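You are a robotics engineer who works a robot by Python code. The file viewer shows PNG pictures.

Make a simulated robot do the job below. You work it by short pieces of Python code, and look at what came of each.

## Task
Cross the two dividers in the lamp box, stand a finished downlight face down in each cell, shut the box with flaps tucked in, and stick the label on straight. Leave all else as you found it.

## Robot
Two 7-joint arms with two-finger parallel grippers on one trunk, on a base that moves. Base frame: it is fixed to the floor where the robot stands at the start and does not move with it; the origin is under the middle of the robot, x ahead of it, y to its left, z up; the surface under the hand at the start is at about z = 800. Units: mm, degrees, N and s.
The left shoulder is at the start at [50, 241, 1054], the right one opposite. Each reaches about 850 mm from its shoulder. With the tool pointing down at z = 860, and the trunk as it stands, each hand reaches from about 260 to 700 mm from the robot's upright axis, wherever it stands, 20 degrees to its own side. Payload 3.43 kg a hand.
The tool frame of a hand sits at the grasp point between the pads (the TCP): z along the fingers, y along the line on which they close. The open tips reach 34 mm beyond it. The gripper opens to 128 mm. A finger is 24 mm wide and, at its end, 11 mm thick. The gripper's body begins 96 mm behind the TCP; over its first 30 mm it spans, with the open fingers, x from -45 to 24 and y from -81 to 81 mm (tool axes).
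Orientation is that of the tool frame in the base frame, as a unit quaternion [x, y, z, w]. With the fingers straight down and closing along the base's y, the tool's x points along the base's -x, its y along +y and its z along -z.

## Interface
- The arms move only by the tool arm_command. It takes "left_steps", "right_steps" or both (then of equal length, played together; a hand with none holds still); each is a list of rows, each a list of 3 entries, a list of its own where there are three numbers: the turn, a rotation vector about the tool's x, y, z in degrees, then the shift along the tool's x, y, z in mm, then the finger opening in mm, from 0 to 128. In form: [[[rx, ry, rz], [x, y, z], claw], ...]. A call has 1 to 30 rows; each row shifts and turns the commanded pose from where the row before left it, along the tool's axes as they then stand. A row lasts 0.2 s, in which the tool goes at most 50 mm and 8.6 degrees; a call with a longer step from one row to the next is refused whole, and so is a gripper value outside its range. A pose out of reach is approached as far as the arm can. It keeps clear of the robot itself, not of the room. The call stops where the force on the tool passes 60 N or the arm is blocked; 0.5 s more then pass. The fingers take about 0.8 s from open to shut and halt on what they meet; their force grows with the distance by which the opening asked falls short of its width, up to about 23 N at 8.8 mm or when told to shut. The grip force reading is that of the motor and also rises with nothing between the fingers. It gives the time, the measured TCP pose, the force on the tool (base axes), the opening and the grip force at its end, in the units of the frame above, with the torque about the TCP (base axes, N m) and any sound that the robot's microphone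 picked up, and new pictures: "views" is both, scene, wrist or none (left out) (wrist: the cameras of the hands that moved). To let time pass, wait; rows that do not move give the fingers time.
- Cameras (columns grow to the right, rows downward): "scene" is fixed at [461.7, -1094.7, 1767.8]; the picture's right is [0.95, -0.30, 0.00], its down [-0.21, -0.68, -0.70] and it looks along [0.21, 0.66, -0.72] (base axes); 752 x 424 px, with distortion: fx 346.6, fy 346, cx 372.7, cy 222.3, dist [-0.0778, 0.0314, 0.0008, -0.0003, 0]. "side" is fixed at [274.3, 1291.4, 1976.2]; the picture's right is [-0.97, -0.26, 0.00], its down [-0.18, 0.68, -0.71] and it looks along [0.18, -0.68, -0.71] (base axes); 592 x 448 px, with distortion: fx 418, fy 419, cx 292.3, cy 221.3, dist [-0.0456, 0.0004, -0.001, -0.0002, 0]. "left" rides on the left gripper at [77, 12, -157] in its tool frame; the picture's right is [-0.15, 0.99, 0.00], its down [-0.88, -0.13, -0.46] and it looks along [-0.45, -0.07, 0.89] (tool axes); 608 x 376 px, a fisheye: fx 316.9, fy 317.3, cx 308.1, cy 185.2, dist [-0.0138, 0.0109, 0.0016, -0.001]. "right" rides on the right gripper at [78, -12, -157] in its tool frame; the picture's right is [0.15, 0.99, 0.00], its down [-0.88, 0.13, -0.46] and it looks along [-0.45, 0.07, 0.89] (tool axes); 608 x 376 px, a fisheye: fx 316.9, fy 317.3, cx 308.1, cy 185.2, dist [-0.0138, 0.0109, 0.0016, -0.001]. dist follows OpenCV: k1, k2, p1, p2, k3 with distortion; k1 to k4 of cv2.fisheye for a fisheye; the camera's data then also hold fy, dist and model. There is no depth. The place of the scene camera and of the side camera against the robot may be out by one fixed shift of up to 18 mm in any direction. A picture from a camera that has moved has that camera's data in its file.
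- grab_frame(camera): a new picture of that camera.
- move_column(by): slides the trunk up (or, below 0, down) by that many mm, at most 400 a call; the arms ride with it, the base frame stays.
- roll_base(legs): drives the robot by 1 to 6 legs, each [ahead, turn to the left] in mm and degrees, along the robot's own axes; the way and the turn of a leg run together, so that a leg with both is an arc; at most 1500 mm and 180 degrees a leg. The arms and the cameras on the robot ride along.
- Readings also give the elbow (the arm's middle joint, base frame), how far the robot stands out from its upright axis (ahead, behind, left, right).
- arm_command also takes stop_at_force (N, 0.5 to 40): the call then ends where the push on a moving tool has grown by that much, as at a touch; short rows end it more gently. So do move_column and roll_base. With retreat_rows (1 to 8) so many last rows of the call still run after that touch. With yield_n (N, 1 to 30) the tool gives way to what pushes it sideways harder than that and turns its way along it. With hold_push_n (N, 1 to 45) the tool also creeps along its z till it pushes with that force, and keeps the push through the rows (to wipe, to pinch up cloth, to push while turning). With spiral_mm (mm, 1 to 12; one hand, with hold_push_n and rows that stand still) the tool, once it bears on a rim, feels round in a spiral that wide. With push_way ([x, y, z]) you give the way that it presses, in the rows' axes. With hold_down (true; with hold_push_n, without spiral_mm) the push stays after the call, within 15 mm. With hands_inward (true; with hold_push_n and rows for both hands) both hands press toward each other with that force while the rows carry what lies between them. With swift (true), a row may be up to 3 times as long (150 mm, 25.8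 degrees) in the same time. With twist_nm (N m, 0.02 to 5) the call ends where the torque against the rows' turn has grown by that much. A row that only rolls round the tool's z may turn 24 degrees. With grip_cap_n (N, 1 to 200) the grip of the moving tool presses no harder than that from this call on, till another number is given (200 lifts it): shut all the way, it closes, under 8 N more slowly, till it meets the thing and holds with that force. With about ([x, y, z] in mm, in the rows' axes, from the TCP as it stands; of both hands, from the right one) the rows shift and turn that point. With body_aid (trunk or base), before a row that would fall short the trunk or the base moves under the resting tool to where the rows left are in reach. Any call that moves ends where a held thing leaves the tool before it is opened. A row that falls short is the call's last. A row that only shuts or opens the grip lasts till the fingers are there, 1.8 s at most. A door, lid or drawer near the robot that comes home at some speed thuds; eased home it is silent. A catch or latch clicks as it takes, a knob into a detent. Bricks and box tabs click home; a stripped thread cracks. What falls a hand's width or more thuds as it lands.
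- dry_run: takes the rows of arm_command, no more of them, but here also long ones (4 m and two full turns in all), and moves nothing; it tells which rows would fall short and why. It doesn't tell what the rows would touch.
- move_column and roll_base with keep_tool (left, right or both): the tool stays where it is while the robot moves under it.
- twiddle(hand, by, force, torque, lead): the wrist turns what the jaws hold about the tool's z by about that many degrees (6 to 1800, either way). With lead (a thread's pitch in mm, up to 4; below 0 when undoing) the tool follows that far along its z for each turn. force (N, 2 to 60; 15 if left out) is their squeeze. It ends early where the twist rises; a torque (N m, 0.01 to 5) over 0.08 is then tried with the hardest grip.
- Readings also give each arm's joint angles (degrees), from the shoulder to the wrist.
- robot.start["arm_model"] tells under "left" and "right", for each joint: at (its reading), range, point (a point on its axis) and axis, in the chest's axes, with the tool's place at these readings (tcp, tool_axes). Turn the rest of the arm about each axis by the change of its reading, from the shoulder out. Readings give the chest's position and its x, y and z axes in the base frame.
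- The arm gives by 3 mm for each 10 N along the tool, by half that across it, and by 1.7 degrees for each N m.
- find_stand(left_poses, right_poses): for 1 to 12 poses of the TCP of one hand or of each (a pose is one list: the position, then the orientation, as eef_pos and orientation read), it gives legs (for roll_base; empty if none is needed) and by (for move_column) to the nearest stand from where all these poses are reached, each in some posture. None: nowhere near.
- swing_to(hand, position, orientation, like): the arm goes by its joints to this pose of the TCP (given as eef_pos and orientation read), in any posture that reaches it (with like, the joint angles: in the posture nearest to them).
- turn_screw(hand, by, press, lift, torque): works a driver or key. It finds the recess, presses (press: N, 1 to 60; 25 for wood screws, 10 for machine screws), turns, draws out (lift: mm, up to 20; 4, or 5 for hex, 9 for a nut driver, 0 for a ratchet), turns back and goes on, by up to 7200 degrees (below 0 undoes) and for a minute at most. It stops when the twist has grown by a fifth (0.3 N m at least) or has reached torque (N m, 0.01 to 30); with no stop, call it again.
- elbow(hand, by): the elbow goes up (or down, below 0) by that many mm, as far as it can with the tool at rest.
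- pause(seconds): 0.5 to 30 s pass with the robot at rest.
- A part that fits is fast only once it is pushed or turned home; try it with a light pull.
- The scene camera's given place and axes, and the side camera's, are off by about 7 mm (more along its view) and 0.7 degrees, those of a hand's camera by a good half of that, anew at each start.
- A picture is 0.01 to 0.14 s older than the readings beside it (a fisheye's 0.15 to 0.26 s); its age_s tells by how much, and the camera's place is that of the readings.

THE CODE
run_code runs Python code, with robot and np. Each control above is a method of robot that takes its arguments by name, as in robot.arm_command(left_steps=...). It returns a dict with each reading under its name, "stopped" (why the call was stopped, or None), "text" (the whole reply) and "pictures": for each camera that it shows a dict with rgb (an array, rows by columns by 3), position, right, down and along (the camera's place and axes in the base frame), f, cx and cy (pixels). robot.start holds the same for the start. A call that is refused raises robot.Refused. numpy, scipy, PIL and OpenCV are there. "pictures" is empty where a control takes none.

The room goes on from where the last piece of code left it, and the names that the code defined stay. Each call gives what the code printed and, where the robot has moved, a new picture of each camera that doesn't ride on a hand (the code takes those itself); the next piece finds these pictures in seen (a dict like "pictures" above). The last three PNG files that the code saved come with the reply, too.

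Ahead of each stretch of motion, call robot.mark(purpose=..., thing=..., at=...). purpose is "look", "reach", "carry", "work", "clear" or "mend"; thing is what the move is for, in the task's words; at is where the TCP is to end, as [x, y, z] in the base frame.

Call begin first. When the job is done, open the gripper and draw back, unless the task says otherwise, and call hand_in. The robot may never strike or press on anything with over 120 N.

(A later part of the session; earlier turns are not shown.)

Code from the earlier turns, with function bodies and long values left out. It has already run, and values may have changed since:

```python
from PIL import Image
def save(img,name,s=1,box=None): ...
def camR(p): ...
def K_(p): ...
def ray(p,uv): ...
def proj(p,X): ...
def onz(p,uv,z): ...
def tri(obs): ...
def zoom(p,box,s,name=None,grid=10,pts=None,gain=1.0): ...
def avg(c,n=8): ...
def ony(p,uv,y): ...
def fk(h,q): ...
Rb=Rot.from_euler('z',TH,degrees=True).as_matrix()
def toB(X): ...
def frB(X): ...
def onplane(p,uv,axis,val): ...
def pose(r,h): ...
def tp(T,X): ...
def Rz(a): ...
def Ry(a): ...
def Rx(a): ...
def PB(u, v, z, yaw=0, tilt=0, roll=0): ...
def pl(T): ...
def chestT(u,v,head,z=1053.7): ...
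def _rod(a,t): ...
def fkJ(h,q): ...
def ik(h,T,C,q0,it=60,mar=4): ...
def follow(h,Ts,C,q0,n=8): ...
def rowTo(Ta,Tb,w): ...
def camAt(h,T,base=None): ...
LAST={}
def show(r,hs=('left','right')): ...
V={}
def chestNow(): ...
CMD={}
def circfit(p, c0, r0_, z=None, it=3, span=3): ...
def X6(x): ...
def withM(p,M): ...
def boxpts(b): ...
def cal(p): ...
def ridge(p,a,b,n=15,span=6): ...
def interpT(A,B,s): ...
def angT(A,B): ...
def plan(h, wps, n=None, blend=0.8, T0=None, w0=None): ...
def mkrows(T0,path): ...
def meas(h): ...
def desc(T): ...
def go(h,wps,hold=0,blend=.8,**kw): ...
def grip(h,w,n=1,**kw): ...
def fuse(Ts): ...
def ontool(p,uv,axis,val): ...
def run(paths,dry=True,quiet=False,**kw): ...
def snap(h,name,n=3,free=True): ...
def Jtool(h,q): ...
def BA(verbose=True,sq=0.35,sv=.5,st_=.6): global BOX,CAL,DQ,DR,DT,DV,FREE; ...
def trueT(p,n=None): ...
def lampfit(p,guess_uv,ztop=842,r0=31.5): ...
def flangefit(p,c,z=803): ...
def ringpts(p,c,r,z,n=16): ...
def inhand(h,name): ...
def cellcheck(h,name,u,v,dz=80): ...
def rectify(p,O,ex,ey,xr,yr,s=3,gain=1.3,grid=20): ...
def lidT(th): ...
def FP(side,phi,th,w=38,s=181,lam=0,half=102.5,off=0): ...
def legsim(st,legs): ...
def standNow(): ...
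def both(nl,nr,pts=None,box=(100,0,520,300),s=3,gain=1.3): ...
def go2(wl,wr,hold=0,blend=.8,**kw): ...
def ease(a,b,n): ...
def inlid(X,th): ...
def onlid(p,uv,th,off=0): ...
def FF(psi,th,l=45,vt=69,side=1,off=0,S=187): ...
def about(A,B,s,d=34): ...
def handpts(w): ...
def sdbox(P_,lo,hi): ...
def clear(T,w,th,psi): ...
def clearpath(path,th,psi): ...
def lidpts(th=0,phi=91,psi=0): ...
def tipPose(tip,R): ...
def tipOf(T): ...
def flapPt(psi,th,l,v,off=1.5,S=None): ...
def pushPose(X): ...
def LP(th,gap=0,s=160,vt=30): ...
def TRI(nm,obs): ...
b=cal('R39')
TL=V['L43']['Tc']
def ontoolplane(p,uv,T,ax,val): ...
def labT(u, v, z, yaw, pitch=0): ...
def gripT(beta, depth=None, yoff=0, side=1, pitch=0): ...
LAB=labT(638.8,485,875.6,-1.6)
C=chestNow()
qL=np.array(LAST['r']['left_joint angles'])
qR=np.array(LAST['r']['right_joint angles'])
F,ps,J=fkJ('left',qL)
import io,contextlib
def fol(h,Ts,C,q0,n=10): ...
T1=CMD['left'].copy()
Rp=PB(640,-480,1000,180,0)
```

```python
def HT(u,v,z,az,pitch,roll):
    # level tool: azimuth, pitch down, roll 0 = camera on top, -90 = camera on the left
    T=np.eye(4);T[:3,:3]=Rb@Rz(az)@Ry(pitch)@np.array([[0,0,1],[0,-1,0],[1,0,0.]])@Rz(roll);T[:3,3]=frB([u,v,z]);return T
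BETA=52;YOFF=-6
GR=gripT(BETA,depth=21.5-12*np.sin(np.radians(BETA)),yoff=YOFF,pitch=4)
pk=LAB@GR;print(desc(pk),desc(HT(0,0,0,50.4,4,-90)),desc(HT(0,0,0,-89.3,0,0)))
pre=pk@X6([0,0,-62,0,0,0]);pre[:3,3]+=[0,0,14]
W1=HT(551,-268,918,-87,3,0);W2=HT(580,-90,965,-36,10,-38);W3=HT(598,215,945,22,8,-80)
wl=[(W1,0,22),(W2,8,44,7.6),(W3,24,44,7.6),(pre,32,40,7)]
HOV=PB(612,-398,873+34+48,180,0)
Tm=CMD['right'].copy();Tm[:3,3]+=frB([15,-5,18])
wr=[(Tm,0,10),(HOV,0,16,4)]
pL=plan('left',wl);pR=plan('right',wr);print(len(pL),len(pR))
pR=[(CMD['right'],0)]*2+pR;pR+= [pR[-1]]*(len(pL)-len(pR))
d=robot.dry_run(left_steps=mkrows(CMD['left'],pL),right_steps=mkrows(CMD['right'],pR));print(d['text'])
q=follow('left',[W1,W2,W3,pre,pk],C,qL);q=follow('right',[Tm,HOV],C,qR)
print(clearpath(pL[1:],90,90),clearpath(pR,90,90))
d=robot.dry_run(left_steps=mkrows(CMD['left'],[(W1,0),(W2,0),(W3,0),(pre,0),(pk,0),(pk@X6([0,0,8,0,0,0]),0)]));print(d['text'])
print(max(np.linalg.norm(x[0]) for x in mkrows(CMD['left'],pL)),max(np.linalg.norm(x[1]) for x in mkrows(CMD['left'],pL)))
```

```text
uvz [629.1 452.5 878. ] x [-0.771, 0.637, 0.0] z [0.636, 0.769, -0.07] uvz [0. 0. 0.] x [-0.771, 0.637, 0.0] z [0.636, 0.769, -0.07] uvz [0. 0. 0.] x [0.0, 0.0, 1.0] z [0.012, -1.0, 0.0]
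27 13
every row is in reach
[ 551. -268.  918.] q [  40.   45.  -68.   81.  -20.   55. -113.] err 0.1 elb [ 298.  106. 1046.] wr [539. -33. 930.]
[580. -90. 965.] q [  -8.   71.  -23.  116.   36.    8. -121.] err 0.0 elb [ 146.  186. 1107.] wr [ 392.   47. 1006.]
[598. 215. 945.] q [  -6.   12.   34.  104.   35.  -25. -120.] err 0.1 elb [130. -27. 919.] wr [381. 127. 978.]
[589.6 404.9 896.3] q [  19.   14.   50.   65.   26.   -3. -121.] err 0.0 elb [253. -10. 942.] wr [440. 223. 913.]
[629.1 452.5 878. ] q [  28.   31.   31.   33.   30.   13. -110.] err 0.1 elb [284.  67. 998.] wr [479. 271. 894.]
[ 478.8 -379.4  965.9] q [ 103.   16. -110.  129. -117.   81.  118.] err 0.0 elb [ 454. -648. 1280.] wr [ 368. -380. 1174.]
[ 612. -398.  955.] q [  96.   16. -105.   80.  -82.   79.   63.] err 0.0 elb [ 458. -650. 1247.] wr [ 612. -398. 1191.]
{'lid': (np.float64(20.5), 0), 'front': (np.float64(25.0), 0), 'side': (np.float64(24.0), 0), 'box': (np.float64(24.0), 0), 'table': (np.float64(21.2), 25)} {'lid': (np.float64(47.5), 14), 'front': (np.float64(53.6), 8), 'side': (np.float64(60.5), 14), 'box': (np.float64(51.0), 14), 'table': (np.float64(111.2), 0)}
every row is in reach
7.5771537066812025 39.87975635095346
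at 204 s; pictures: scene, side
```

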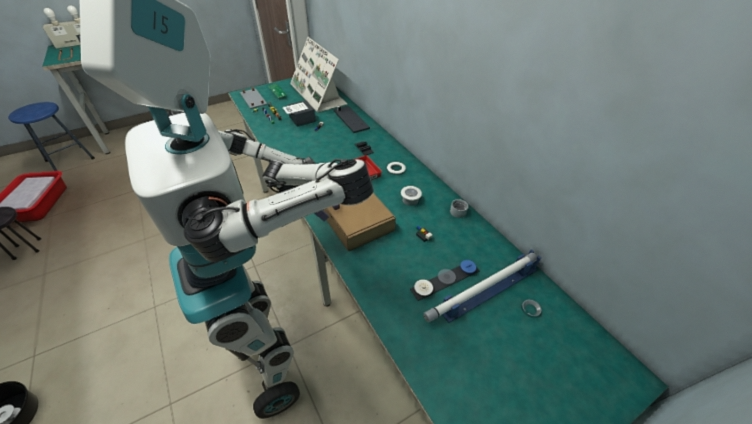

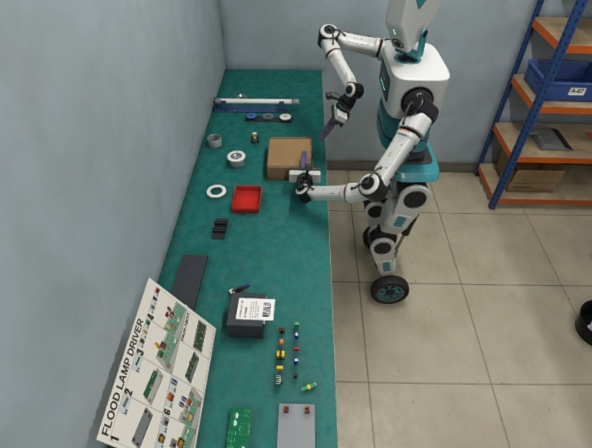

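```python
robot.mark(purpose='reach',thing='label',at=list(map(float,pk[:3,3])))
r=run({'left':pL+[pL[-1]]*3,'right':pR+[pR[-1]]*3})
labpts=lambda T:tp(T,[(0,-38.7,0),(0,38.7,0),(116,-38.7,0),(116,38.7,0)])
a=cal(snap('left','L44'));b=cal(snap('right','R40'))
zoom(a,(0,0,608,376),2,'a.png',grid=20,gain=1.1,pts=proj(a,labpts(LAB)));zoom(b,(0,0,608,376),2,'b.png',grid=20,gain=1.1,pts=proj(b,lidpts(90,91,90)))
print(r['chest position'],toB(r['left_elbow']))
```

```text
t 210.5 stopped None
left uvz [591.7 404.5 896.5] x [-0.768, 0.64, -0.003] z [0.639, 0.766, -0.069] F [ 0.8 -0.4  0.2] w 31.9 g 0.0 q [18.0, 15.0, 49.0, 65.0, 20.0, -2.0, -114.0]
right uvz [ 613.2 -397.7  954.6] x [1.0, -0.001, 0.0] z [0.0, 0.0, -1.0] F [ 0.   0.5 -1.1] w 0.0 g 18.4 q [96.0, 17.0, -104.0, 79.0, -82.0, 79.0, 62.0]
  cmd uvz [589.6 404.9 896.3] x [-0.771, 0.637, 0.0] z [0.636, 0.769, -0.07] 
  cam uvz [591.4 403.8 895.3] x [-0.769, 0.64, -0.003] z [0.638, 0.767, -0.067] M [0.0, -0.02, 0.02]
  cmd uvz [ 612. -398.  955.] x [1.0, -0.0, 0.0] z [0.0, 0.0, -1.0] 
  cam uvz [ 611.9 -397.4  953.6] x [1.0, -0.001, 0.002] z [0.002, 0.001, -1.0] M [0.0, -0.01, -0.01]
[179.2, -312.5, 1219.5] [254.3 -10.3 943.2]
at 211 s; pictures: scene, side, a.png, b.png
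```

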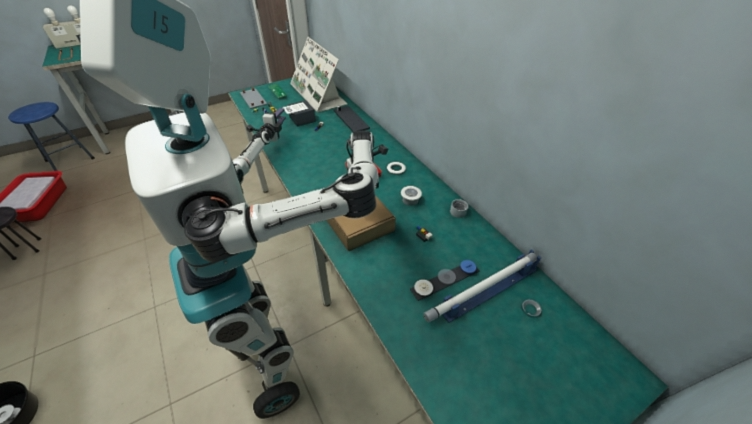

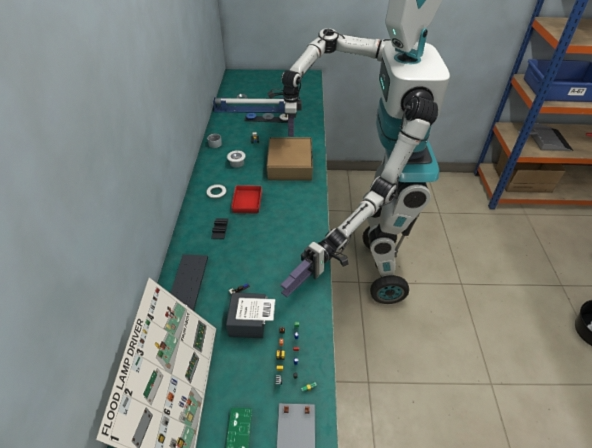

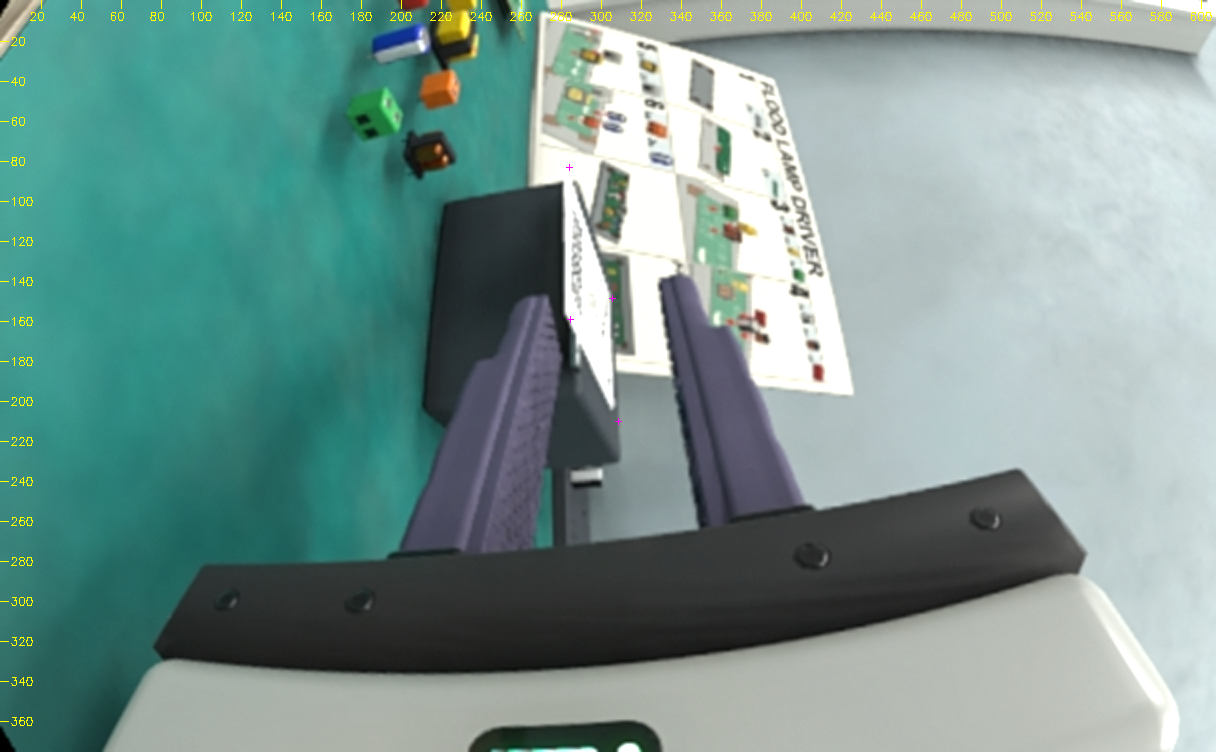

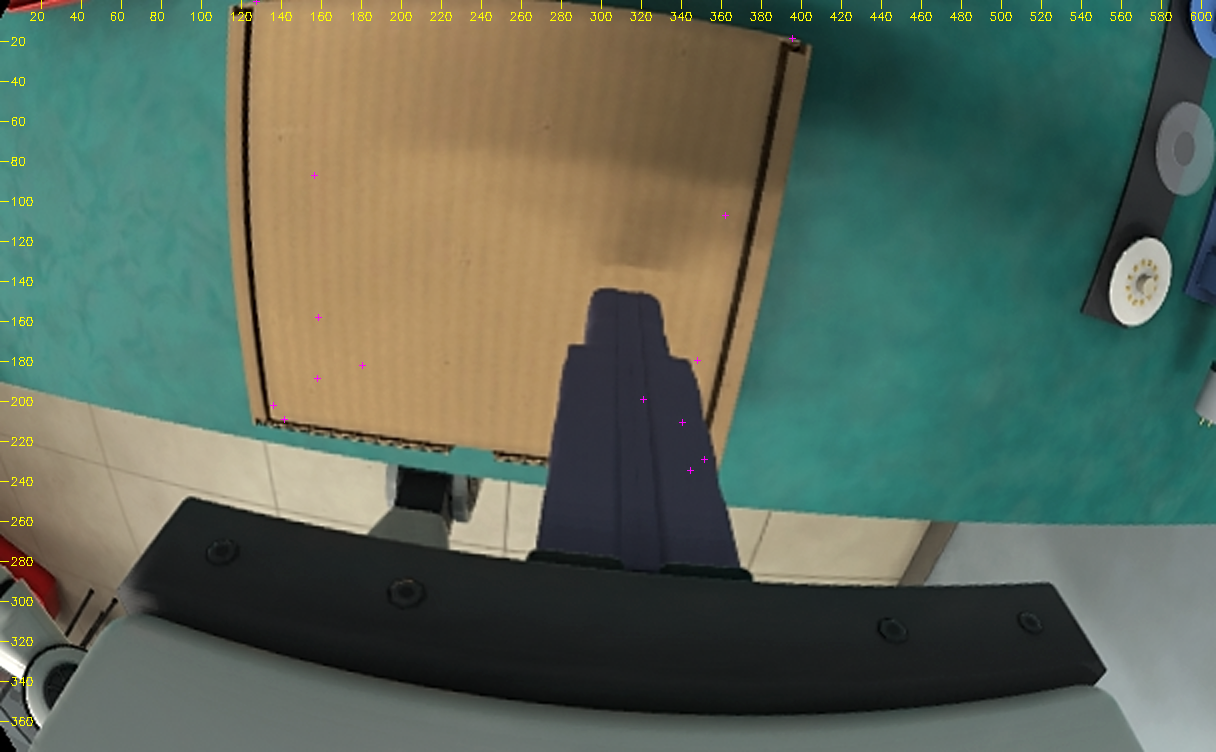

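```python
bar=frB([(664.1,435.4,873.5),(664.8,534.4,875.1)])
i1=zoom(a,(255,70,335,220),7,grid=10,gain=1.0);i2=zoom(a,(255,70,335,220),7,grid=10,gain=1.0,pts=proj(a,np.vstack([labpts(LAB),bar])))
Image.fromarray(np.hstack([i1,i2])).save('a.png')
print(proj(a,np.vstack([labpts(LAB),bar])).round(1),toB(a['position']))
save(rectify(b,[0,0,872],[0,-1,0],[1,0,0],(200,480),(490,740),s=4,gain=1.3),'b.png')
```

```text
[[285.  159.1]
 [284.3  83.4]
 [308.9 210.2]
 [305.8 148.7]
 [289.9 185.9]
 [289.3  91.6]] [430.7 334.9 920.4]
at 211 s; pictures: a.png, b.png
```

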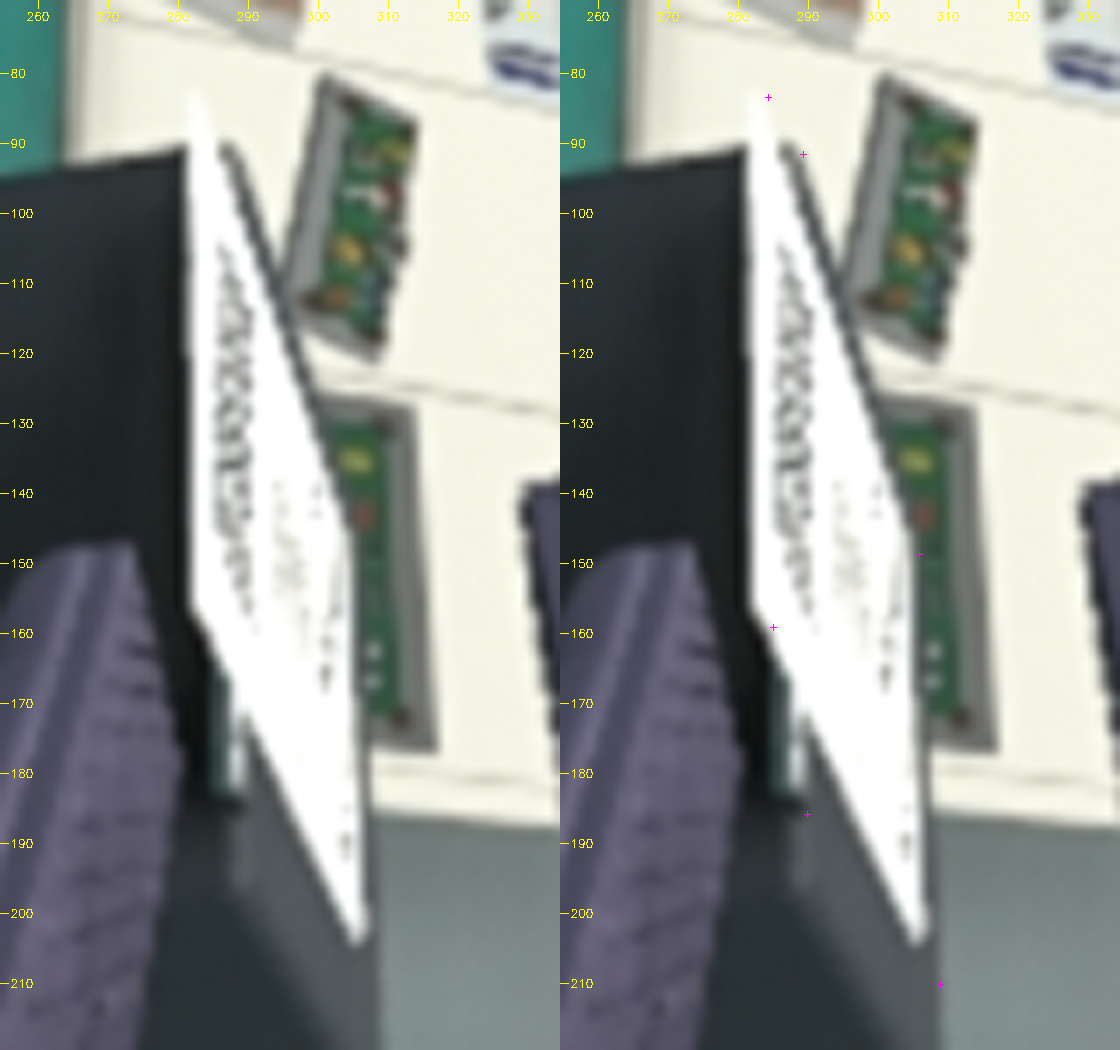

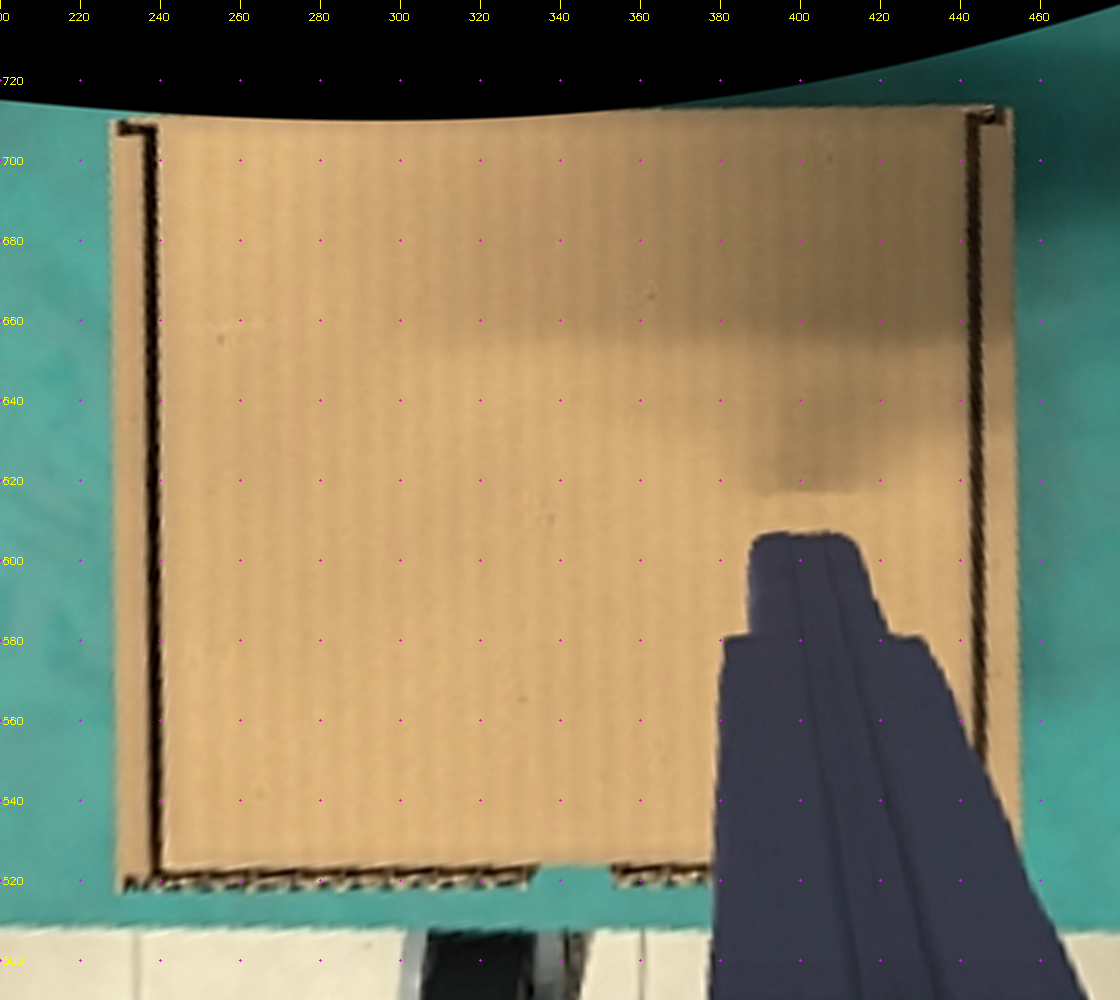

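```python
NR=TRI('NR',[('L44',(282,157)),('L23',(526.7,205.7)),('L24',(556,239.3))])
NR2=TRI('NR',[('L44',(282,157)),('L23',(526.7,205.7)),('L24',(556,239.3)),('D6',(274.8,298.5))])
NL=TRI('NL',[('L44',(282.3,82)),('L23',(581.3,206.4)),('L0',(551.5,222.3)),('L1',(525,196.5)),('D6',(273,319.8))])
FR=TRI('FR',[('L44',(306,204.5)),('L2',(558,73.8)),('D6',(238.4,297.3))])
FL=TRI('FL',[('L44',(304.5,146)),('L2',(587.5,57)),('L0',(543,274.5)),('D6',(235.2,318.5))])
TRI('barR',[('L44',(287.5,184)),('L23',(506,230)),('L2',(536.5,19.5)),('D6',(266.5,295.8))])
# finger tips in the picture against the model
T=V['L44']['Tc'];print(proj(a,tp(T,[(12,16,34),(12,-16,34),(-12,16,34),(-12,-16,34)])).round(1))
```

```text
NR [639.9 449.7 872.9] [[0.0, -0.1], [-0.4, 0.2], [0.4, -0.2]]
NR [638.4 447.1 874.8] [[2.2, 1.7], [-0.8, -0.1], [0.4, -0.1], [0.3, 0.6]]
NL [639.7 524.2 875.4] [[1.7, 0.9], [-0.2, -0.6], [-0.2, 0.7], [-0.1, -0.1], [0.3, 0.6]]
FR [753.5 446.2 874. ] [[1.3, 3.1], [0.7, -0.2], [0.3, 0.9]]
FL [755.2 521.2 874.9] [[0.6, 1.9], [0.1, 0.1], [0.6, -0.6], [0.2, 0.3]]
barR [664.1 436.1 872.6] [[1.3, 1.3], [-0.7, 0.5], [0.5, 0.7], [0.7, 0.6]]
[[325.7 139.1]
 [276.4 146.6]
 [330.5 172.9]
 [283.4 179.7]]
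at 211 s; pictures: none, as the robot has not moved
```

```python
LAB=labT(639.2,486,873.8,-1.5)
pk=LAB@GR
mid=pk@X6([0,0,-30,0,0,0])
robot.mark(purpose='reach',thing='label',at=list(map(float,pk[:3,3])))
r=go('left',[(mid,26,16),(pk,24,10)],hold=3,stop_at_force=5,grip_cap_n=200)
print({k:toB(r[k]).round(1) for k in r if 'mean' in k})
a=cal(snap('left','L45'))
bar=frB([(664.1,436,873.),(664.8,534.4,874)])
i1=zoom(a,(245,40,355,230),5,grid=10,gain=1.0);i2=zoom(a,(245,40,355,230),5,grid=10,gain=1.0,pts=proj(a,np.vstack([labpts(LAB),bar])))
Image.fromarray(np.hstack([i1,i2])).save('a.png')
p=cal(snap('side','D7')|{'hand':'side'})
zoom(p,(215,240,335,345),8,'b.png',grid=10)
```

```text
t 214.0 stopped None
left uvz [630.8 453.8 875.7] x [-0.77, 0.638, -0.002] z [0.637, 0.768, -0.065] F [-0.1 -0.9  0.4] w 25.1 g 0.1 q [30.0, 31.0, 33.0, 30.0, 22.0, 15.0, -104.0]
  cmd uvz [629.5 453.5 876.2] x [-0.772, 0.636, 0.0] z [0.635, 0.77, -0.07] 
  cam uvz [631.5 452.7 875.9] x [-0.769, 0.64, -0.002] z [0.638, 0.767, -0.064] M [-0.01, 0.01, 0.02]
{'left_mean force': array([ 0.1,  0.1, -0. ]), 'right_mean force': array([-0.2, -0.2,  0.1])}
at 214 s; pictures: scene, side, a.png, b.png
```

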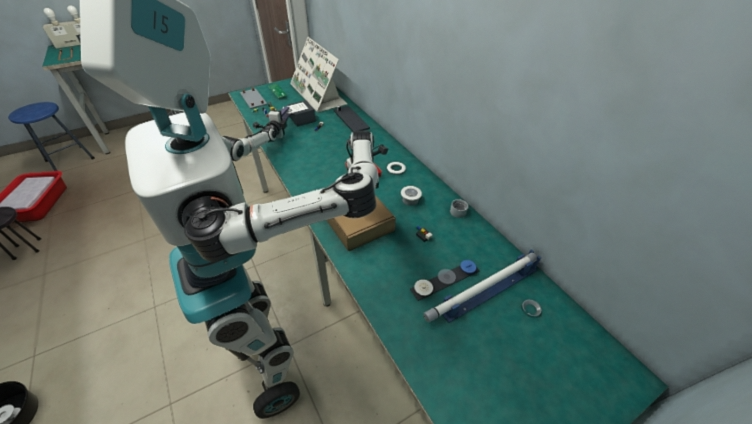

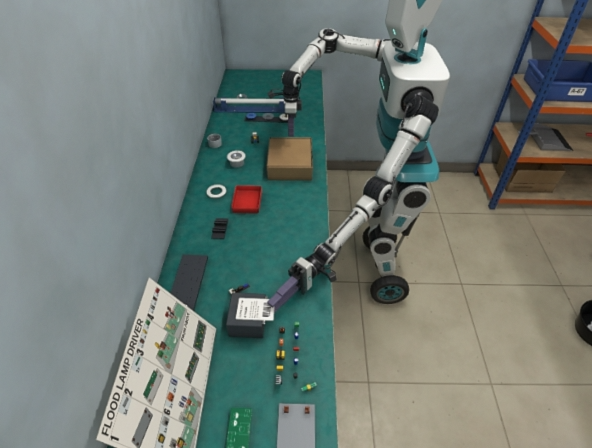

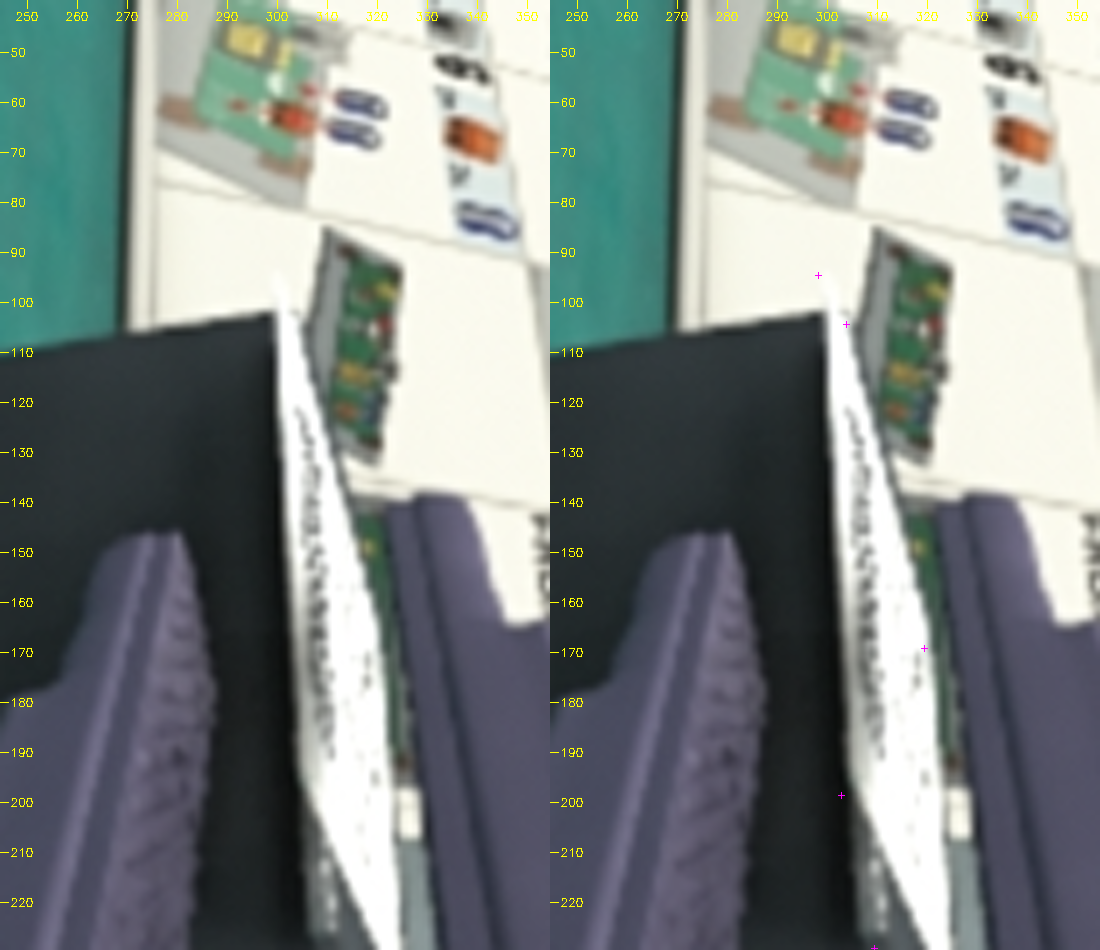

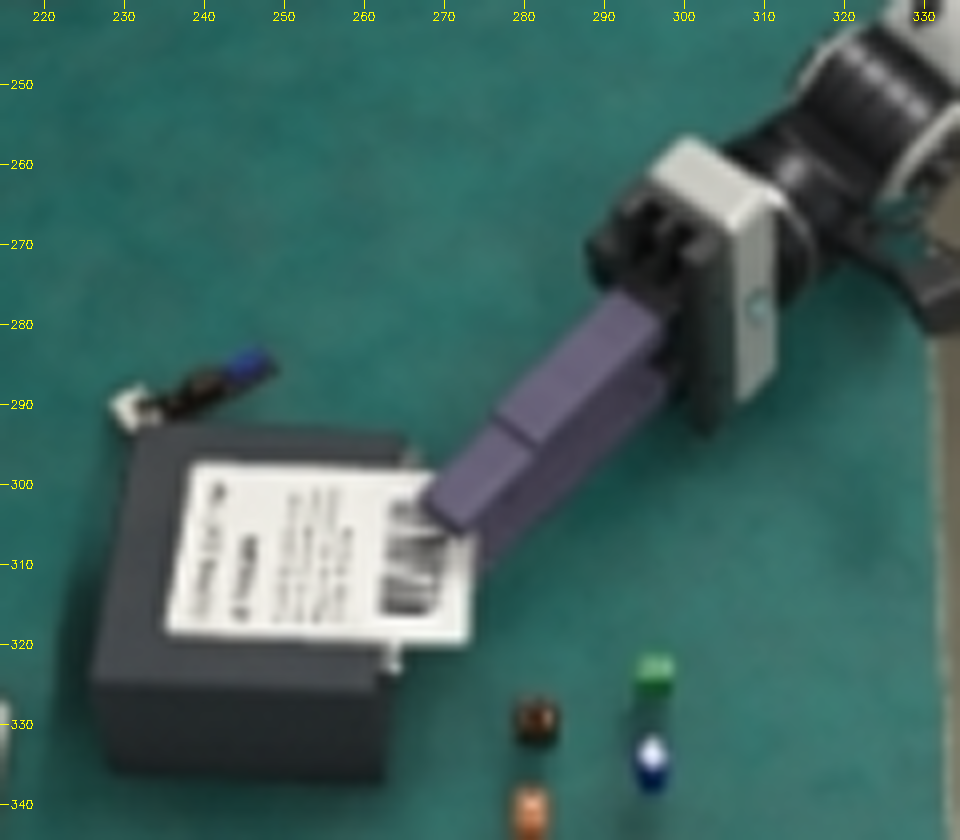

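```python
T=CMD['left'].copy();T[:3,3]+=frB([-1,0,0.5])
robot.mark(purpose='reach',thing='label',at=list(map(float,T[:3,3])))
r=run({'left':[(T,12),(T,0),(T,0),(T,0),(T,0),(T,0)]})
print({k:toB(r[k]).round(1) for k in r if 'mean' in k})
a=cal(snap('left','L46'))
zoom(a,(215,40,385,270),4,'a.png',grid=10,gain=1.0)
p=cal(snap('side','D8')|{'hand':'side'})
zoom(p,(215,240,335,345),8,'b.png',grid=10)
```

```text
t 215.8 stopped None
left uvz [629.  453.6 880.2] x [-0.771, 0.637, -0.008] z [0.636, 0.769, -0.058] F [-0.3  0.9  2.3] w 0.2 g 21.9 q [30.0, 31.0, 33.0, 31.0, 22.0, 15.0, -104.0]
  cmd uvz [628.5 453.5 876.7] x [-0.772, 0.636, 0.0] z [0.635, 0.77, -0.07] 
  cam uvz [628.4 452.3 878.7] x [-0.769, 0.639, -0.005] z [0.638, 0.768, -0.056] M [0.27, -0.26, 0.02]
{'left_mean force': array([0.4, 0.2, 2.2]), 'right_mean force': array([ 0.4, -0.1,  0. ])}
at 216 s; pictures: scene, side, a.png, b.png
```

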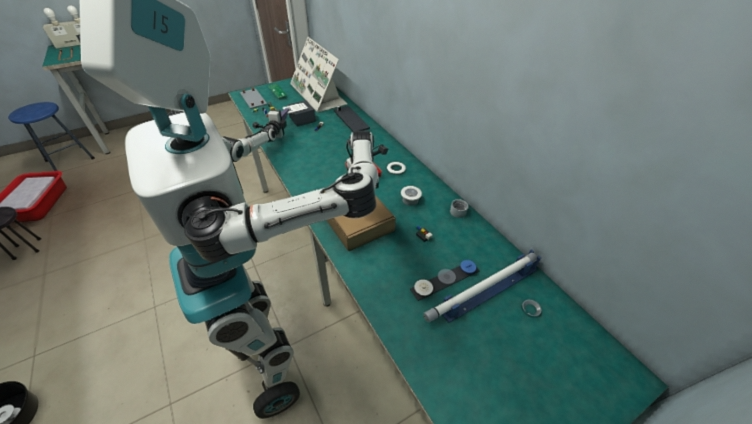

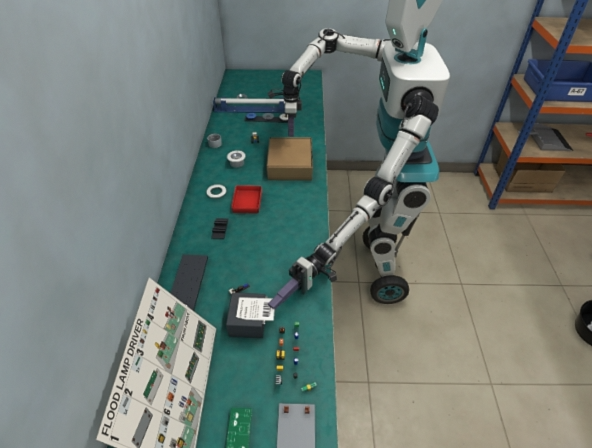

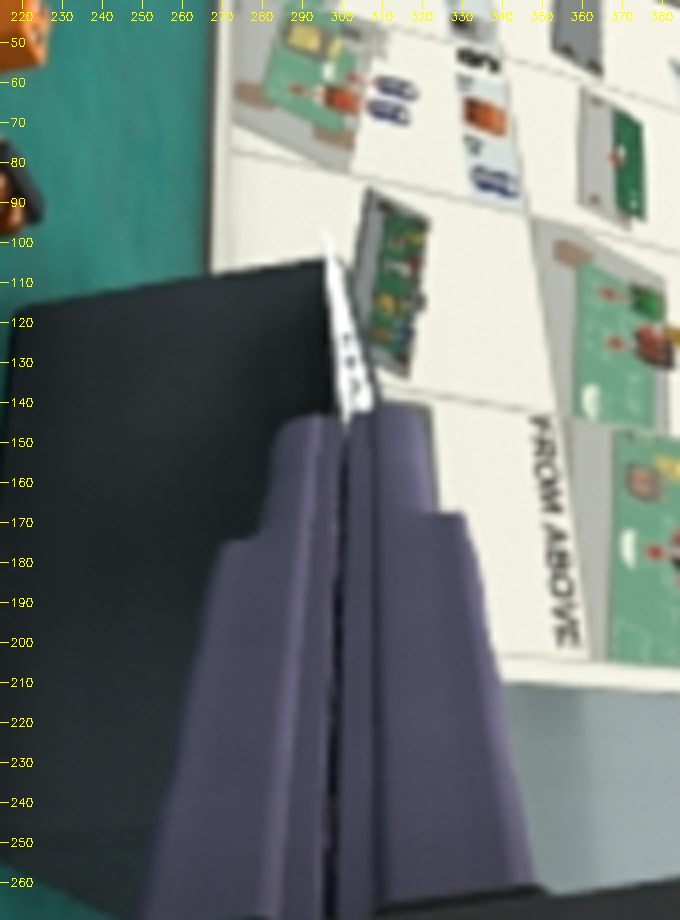

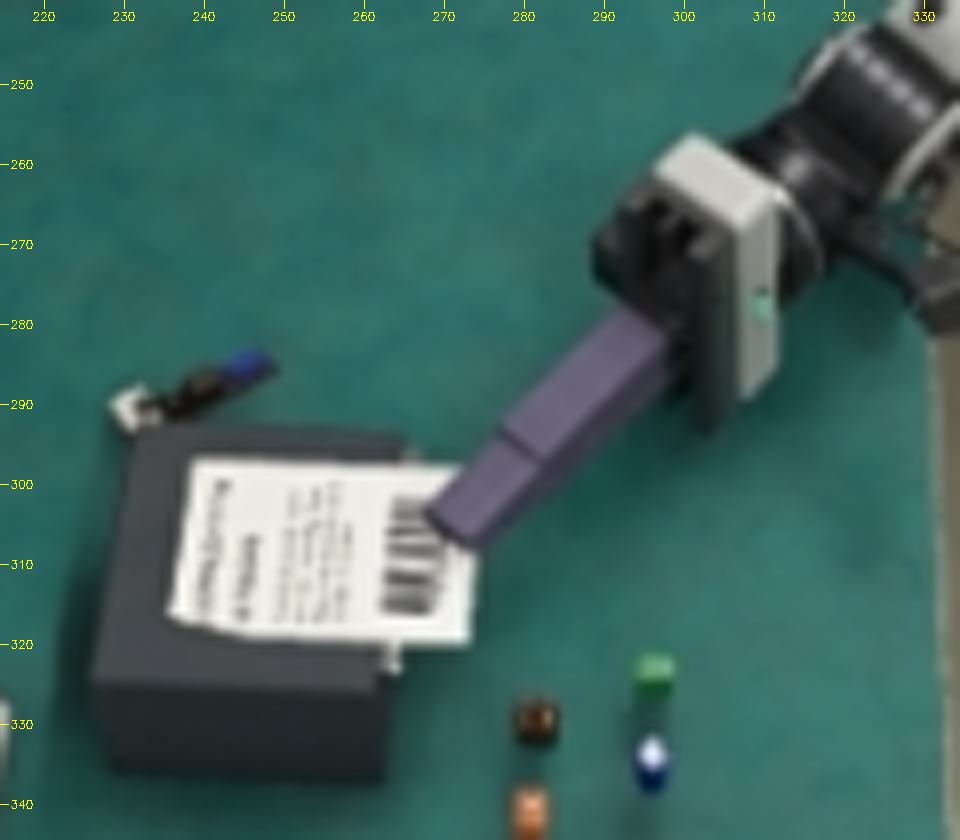

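```python
T0=CMD['left'];T1=T0.copy();T1[:3,3]+=frB([-4,-2,12]);T2=T0.copy();T2[:3,3]+=frB([-22,-12,32])
robot.mark(purpose='carry',thing='label',at=list(map(float,T2[:3,3])))
r=go('left',[(T1,0,4.5),(T2,0,5)],hold=2,blend=.6,stop_at_force=8)
print({k:toB(r[k]).round(1) for k in r if 'mean' in k})
a=cal(snap('left','L47'))
zoom(a,(215,40,385,270),4,'a.png',grid=10,gain=1.0)
p=cal(snap('side','D9')|{'hand':'side'})
G0=gripT(BETA,depth=21.5-12*np.sin(np.radians(BETA)),yoff=YOFF,pitch=0)
zoom(p,(215,230,345,345),8,'b.png',grid=10,pts=proj(p,labpts(CMD['left']@np.linalg.inv(G0))))
```

```text
t 218.4 stopped None
left uvz [607.7 441.7 909.6] x [-0.772, 0.636, -0.001] z [0.634, 0.77, -0.074] F [ 1.4 -0.  -0.2] w 0.2 g 21.3 q [23.0, 23.0, 45.0, 54.0, 20.0, -0.0, -111.0]
  cmd uvz [606.5 441.5 908.7] x [-0.772, 0.636, 0.0] z [0.635, 0.77, -0.07] 
  cam uvz [607.9 441.2 908.1] x [-0.769, 0.64, -0.003] z [0.638, 0.766, -0.072] M [0.01, -0.01, -0.01]
{'left_mean force': array([ 0. ,  0. , -0.3]), 'right_mean force': array([-0.2, -0. ,  0. ])}
at 218 s; pictures: scene, side, a.png, b.png
```

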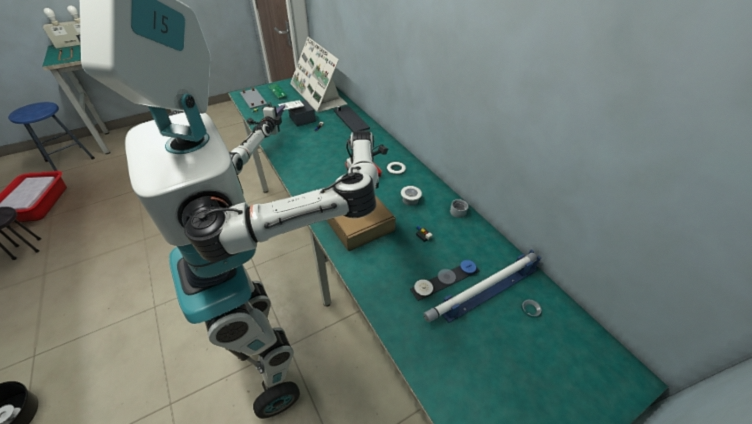

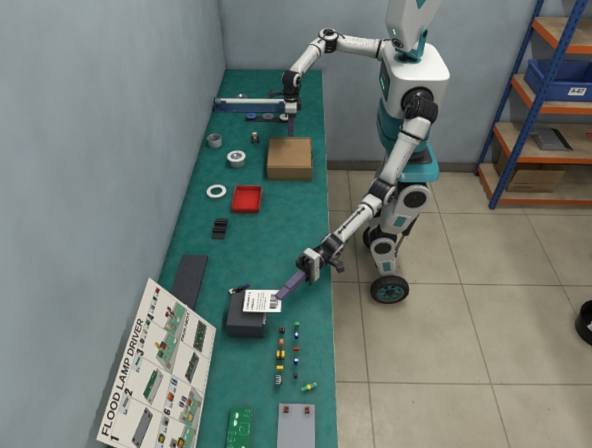

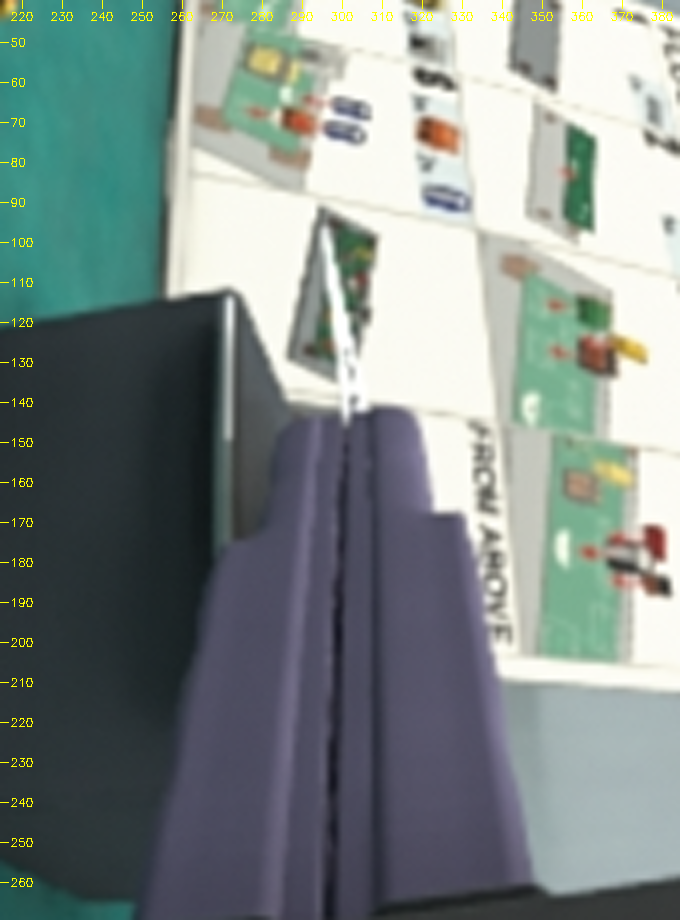

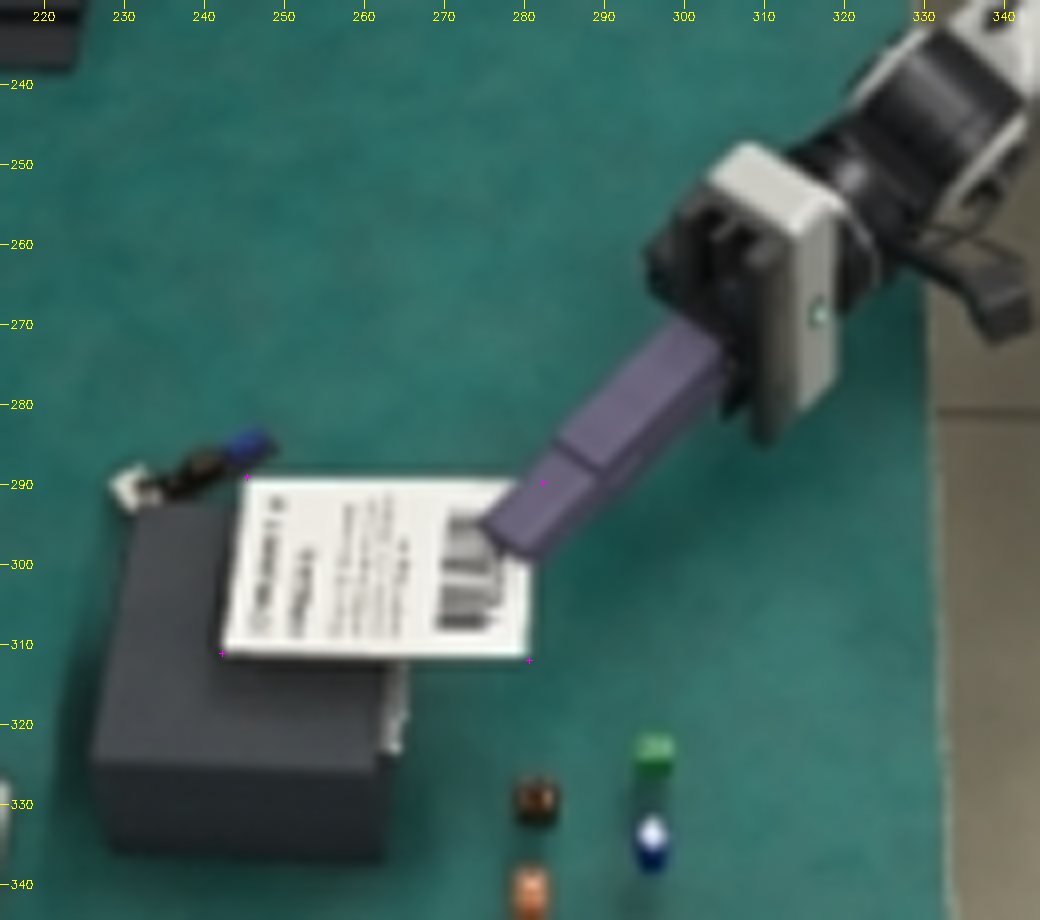

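```python
def farT(u,v,z,yaw,pitch):
    T=labT(u,v,z,yaw,pitch);T[:3,3]-=116*T[:3,0];return T
LZ=871.5;FU,FV=615.7,-398
PL=farT(FU,FV,LZ,-89.25,10.5)@G0
PRE=farT(FU,FV,LZ+14,-89.25,10.5)@G0
print(desc(PL),clear(PL,6,90,90))
A1=HT(585,300,940,32,6,-90);A2=HT(590,20,945,-12,7,-86)
A3=PRE.copy();A3[:3,3]+=frB([-4,90,14])
wl=[(A1,0,36,6),(A2,0,42,6),(A3,0,40,6),(PRE,0,26)]
pL=plan('left',wl);print(len(pL))
for T,w in pL[::2]+[pL[-1]]:
    P=toB(labpts(T@np.linalg.inv(G0)));print(toB(T[:3,3]).round(),P[:,2].min().round(),P[:,1].min().round(),{k:round(v) for k,v in clear(T,w,90,90).items()})
q=follow('left',[A1,A2,A3,PRE,PL],chestNow(),np.array(LAST['r']['left_joint angles']))
d=robot.dry_run(left_steps=mkrows(CMD['left'],pL+[(PL,0)]));print(d['text'])
```

```text
uvz [ 581.3 -275.6  894.3] x [0.605, 0.783, 0.144] z [0.796, -0.595, -0.112] {'lid': np.float64(0.16942191184341482), 'front': np.float64(7.861425582581407), 'side': np.float64(7.247353969618872), 'box': np.float64(3.669421911843415), 'table': np.float64(17.924093394248644)}
22
[605. 430. 911.] 902.0 417.0 {'lid': 489, 'front': 495, 'side': 489, 'box': 478, 'table': 36}
[595. 366. 925.] 914.0 335.0 {'lid': 445, 'front': 451, 'side': 446, 'box': 434, 'table': 52}
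[586. 296. 939.] 925.0 246.0 {'lid': 405, 'front': 411, 'side': 407, 'box': 395, 'table': 67}
[586. 222. 941.] 926.0 150.0 {'lid': 373, 'front': 379, 'side': 376, 'box': 362, 'table': 69}
[588. 148. 943.] 926.0 57.0 {'lid': 334, 'front': 340, 'side': 335, 'box': 323, 'table': 70}
[589.  73. 944.] 926.0 -33.0 {'lid': 283, 'front': 289, 'side': 284, 'box': 272, 'table': 71}
[588.  -3. 942.] 922.0 -119.0 {'lid': 225, 'front': 236, 'side': 225, 'box': 215, 'table': 69}
[584. -81. 934.] 913.0 -203.0 {'lid': 143, 'front': 171, 'side': 143, 'box': 134, 'table': 59}
[ 579. -160.  925.] 903.0 -283.0 {'lid': 64, 'front': 101, 'side': 65, 'box': 58, 'table': 49}
[ 579. -220.  917.] 894.0 -343.0 {'lid': 27, 'front': 53, 'side': 28, 'box': 30, 'table': 41}
[ 581. -267.  910.] 887.0 -390.0 {'lid': 18, 'front': 26, 'side': 24, 'box': 22, 'table': 33}
[ 581. -276.  908.] 886.0 -399.0 {'lid': 17, 'front': 24, 'side': 24, 'box': 21, 'table': 32}
[585. 300. 940.] q [  -2.   16.   38.   94.   30.  -18. -106.] err 0.0 elb [151.  -8. 924.] wr [386. 176. 965.]
[590.  20. 945.] q [ -26.   45.    6.  113.   56.   -2. -107.] err 0.0 elb [  67.  115. 1014.] wr [361.  69. 974.]
[ 577.3 -185.6  922.3] q [  -4.   49.  -31.  114.   51.    2. -111.] err 0.0 elb [ 147.  123. 1007.] wr [389. -45. 949.]
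[ 581.3 -275.6  908.3] q [  -5.   26.  -29.  111.   40.  -10. -118.] err 0.2 elb [139.  24. 937.] wr [ 394. -135.  935.]
[ 581.3 -275.6  894.3] q [  -4.   27.  -31.  109.   41.   -7. -119.] err 0.0 elb [142.  28. 938.] wr [ 393. -135.  921.]
every row is in reach
at 218 s; pictures: scene, side
```

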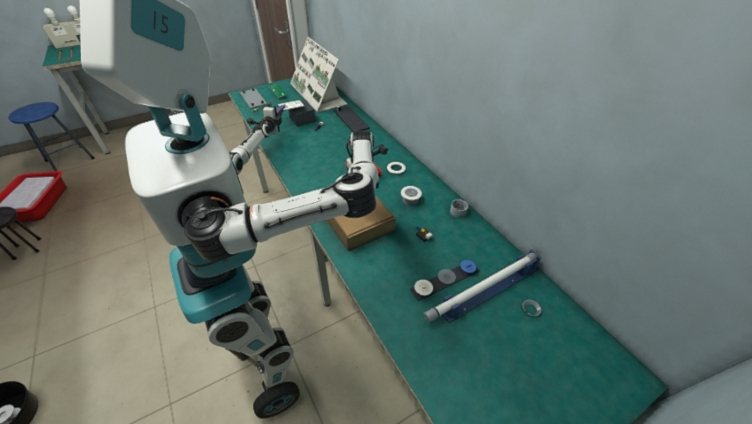

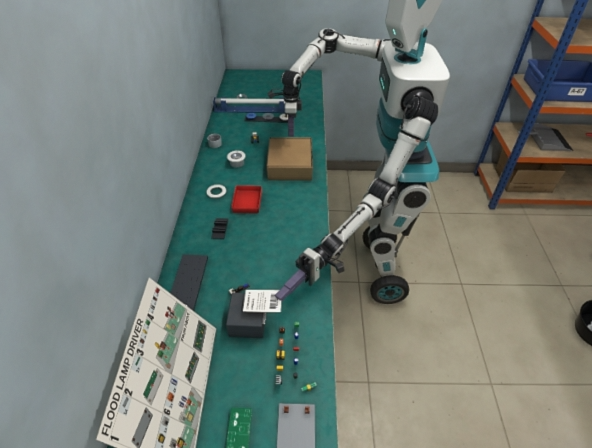

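```python
robot.mark(purpose='carry',thing='label',at=list(map(float,PL[:3,3])))
r=run({'left':pL+[pL[-1]]*3})
a=cal(snap('left','L48'));b=cal(snap('right','R41'))
Lh=V['L48']['Tc']@np.linalg.inv(G0)
zoom(b,(60,0,460,280),3,'a.png',grid=20,gain=1.0,pts=proj(b,labpts(Lh)))
zoom(a,(150,0,450,290),3,'b.png',grid=20,gain=1.0,pts=proj(a,labpts(Lh)))
print(toB(labpts(Lh)).round(1))
```

```text
t 223.5 stopped None
left uvz [ 581.1 -276.8  908.5] x [0.608, 0.781, 0.142] z [0.794, -0.596, -0.118] F [ 0.1 -0.6  0.2] w 0.2 g 21.9 q [-6.0, 24.0, -26.0, 112.0, 47.0, -13.0, -127.0]
  cmd uvz [ 581.3 -275.6  908.3] x [0.605, 0.783, 0.144] z [0.796, -0.595, -0.112] 
  cam uvz [ 579.8 -275.7  909.6] x [0.608, 0.782, 0.142] z [0.794, -0.597, -0.113] M [0.01, -0.02, 0.0]
[[ 574.9 -284.9  907.2]
 [ 652.3 -284.   907. ]
 [ 576.2 -398.9  886. ]
 [ 653.6 -398.   885.8]]
at 224 s; pictures: scene, side, a.png, b.png
```

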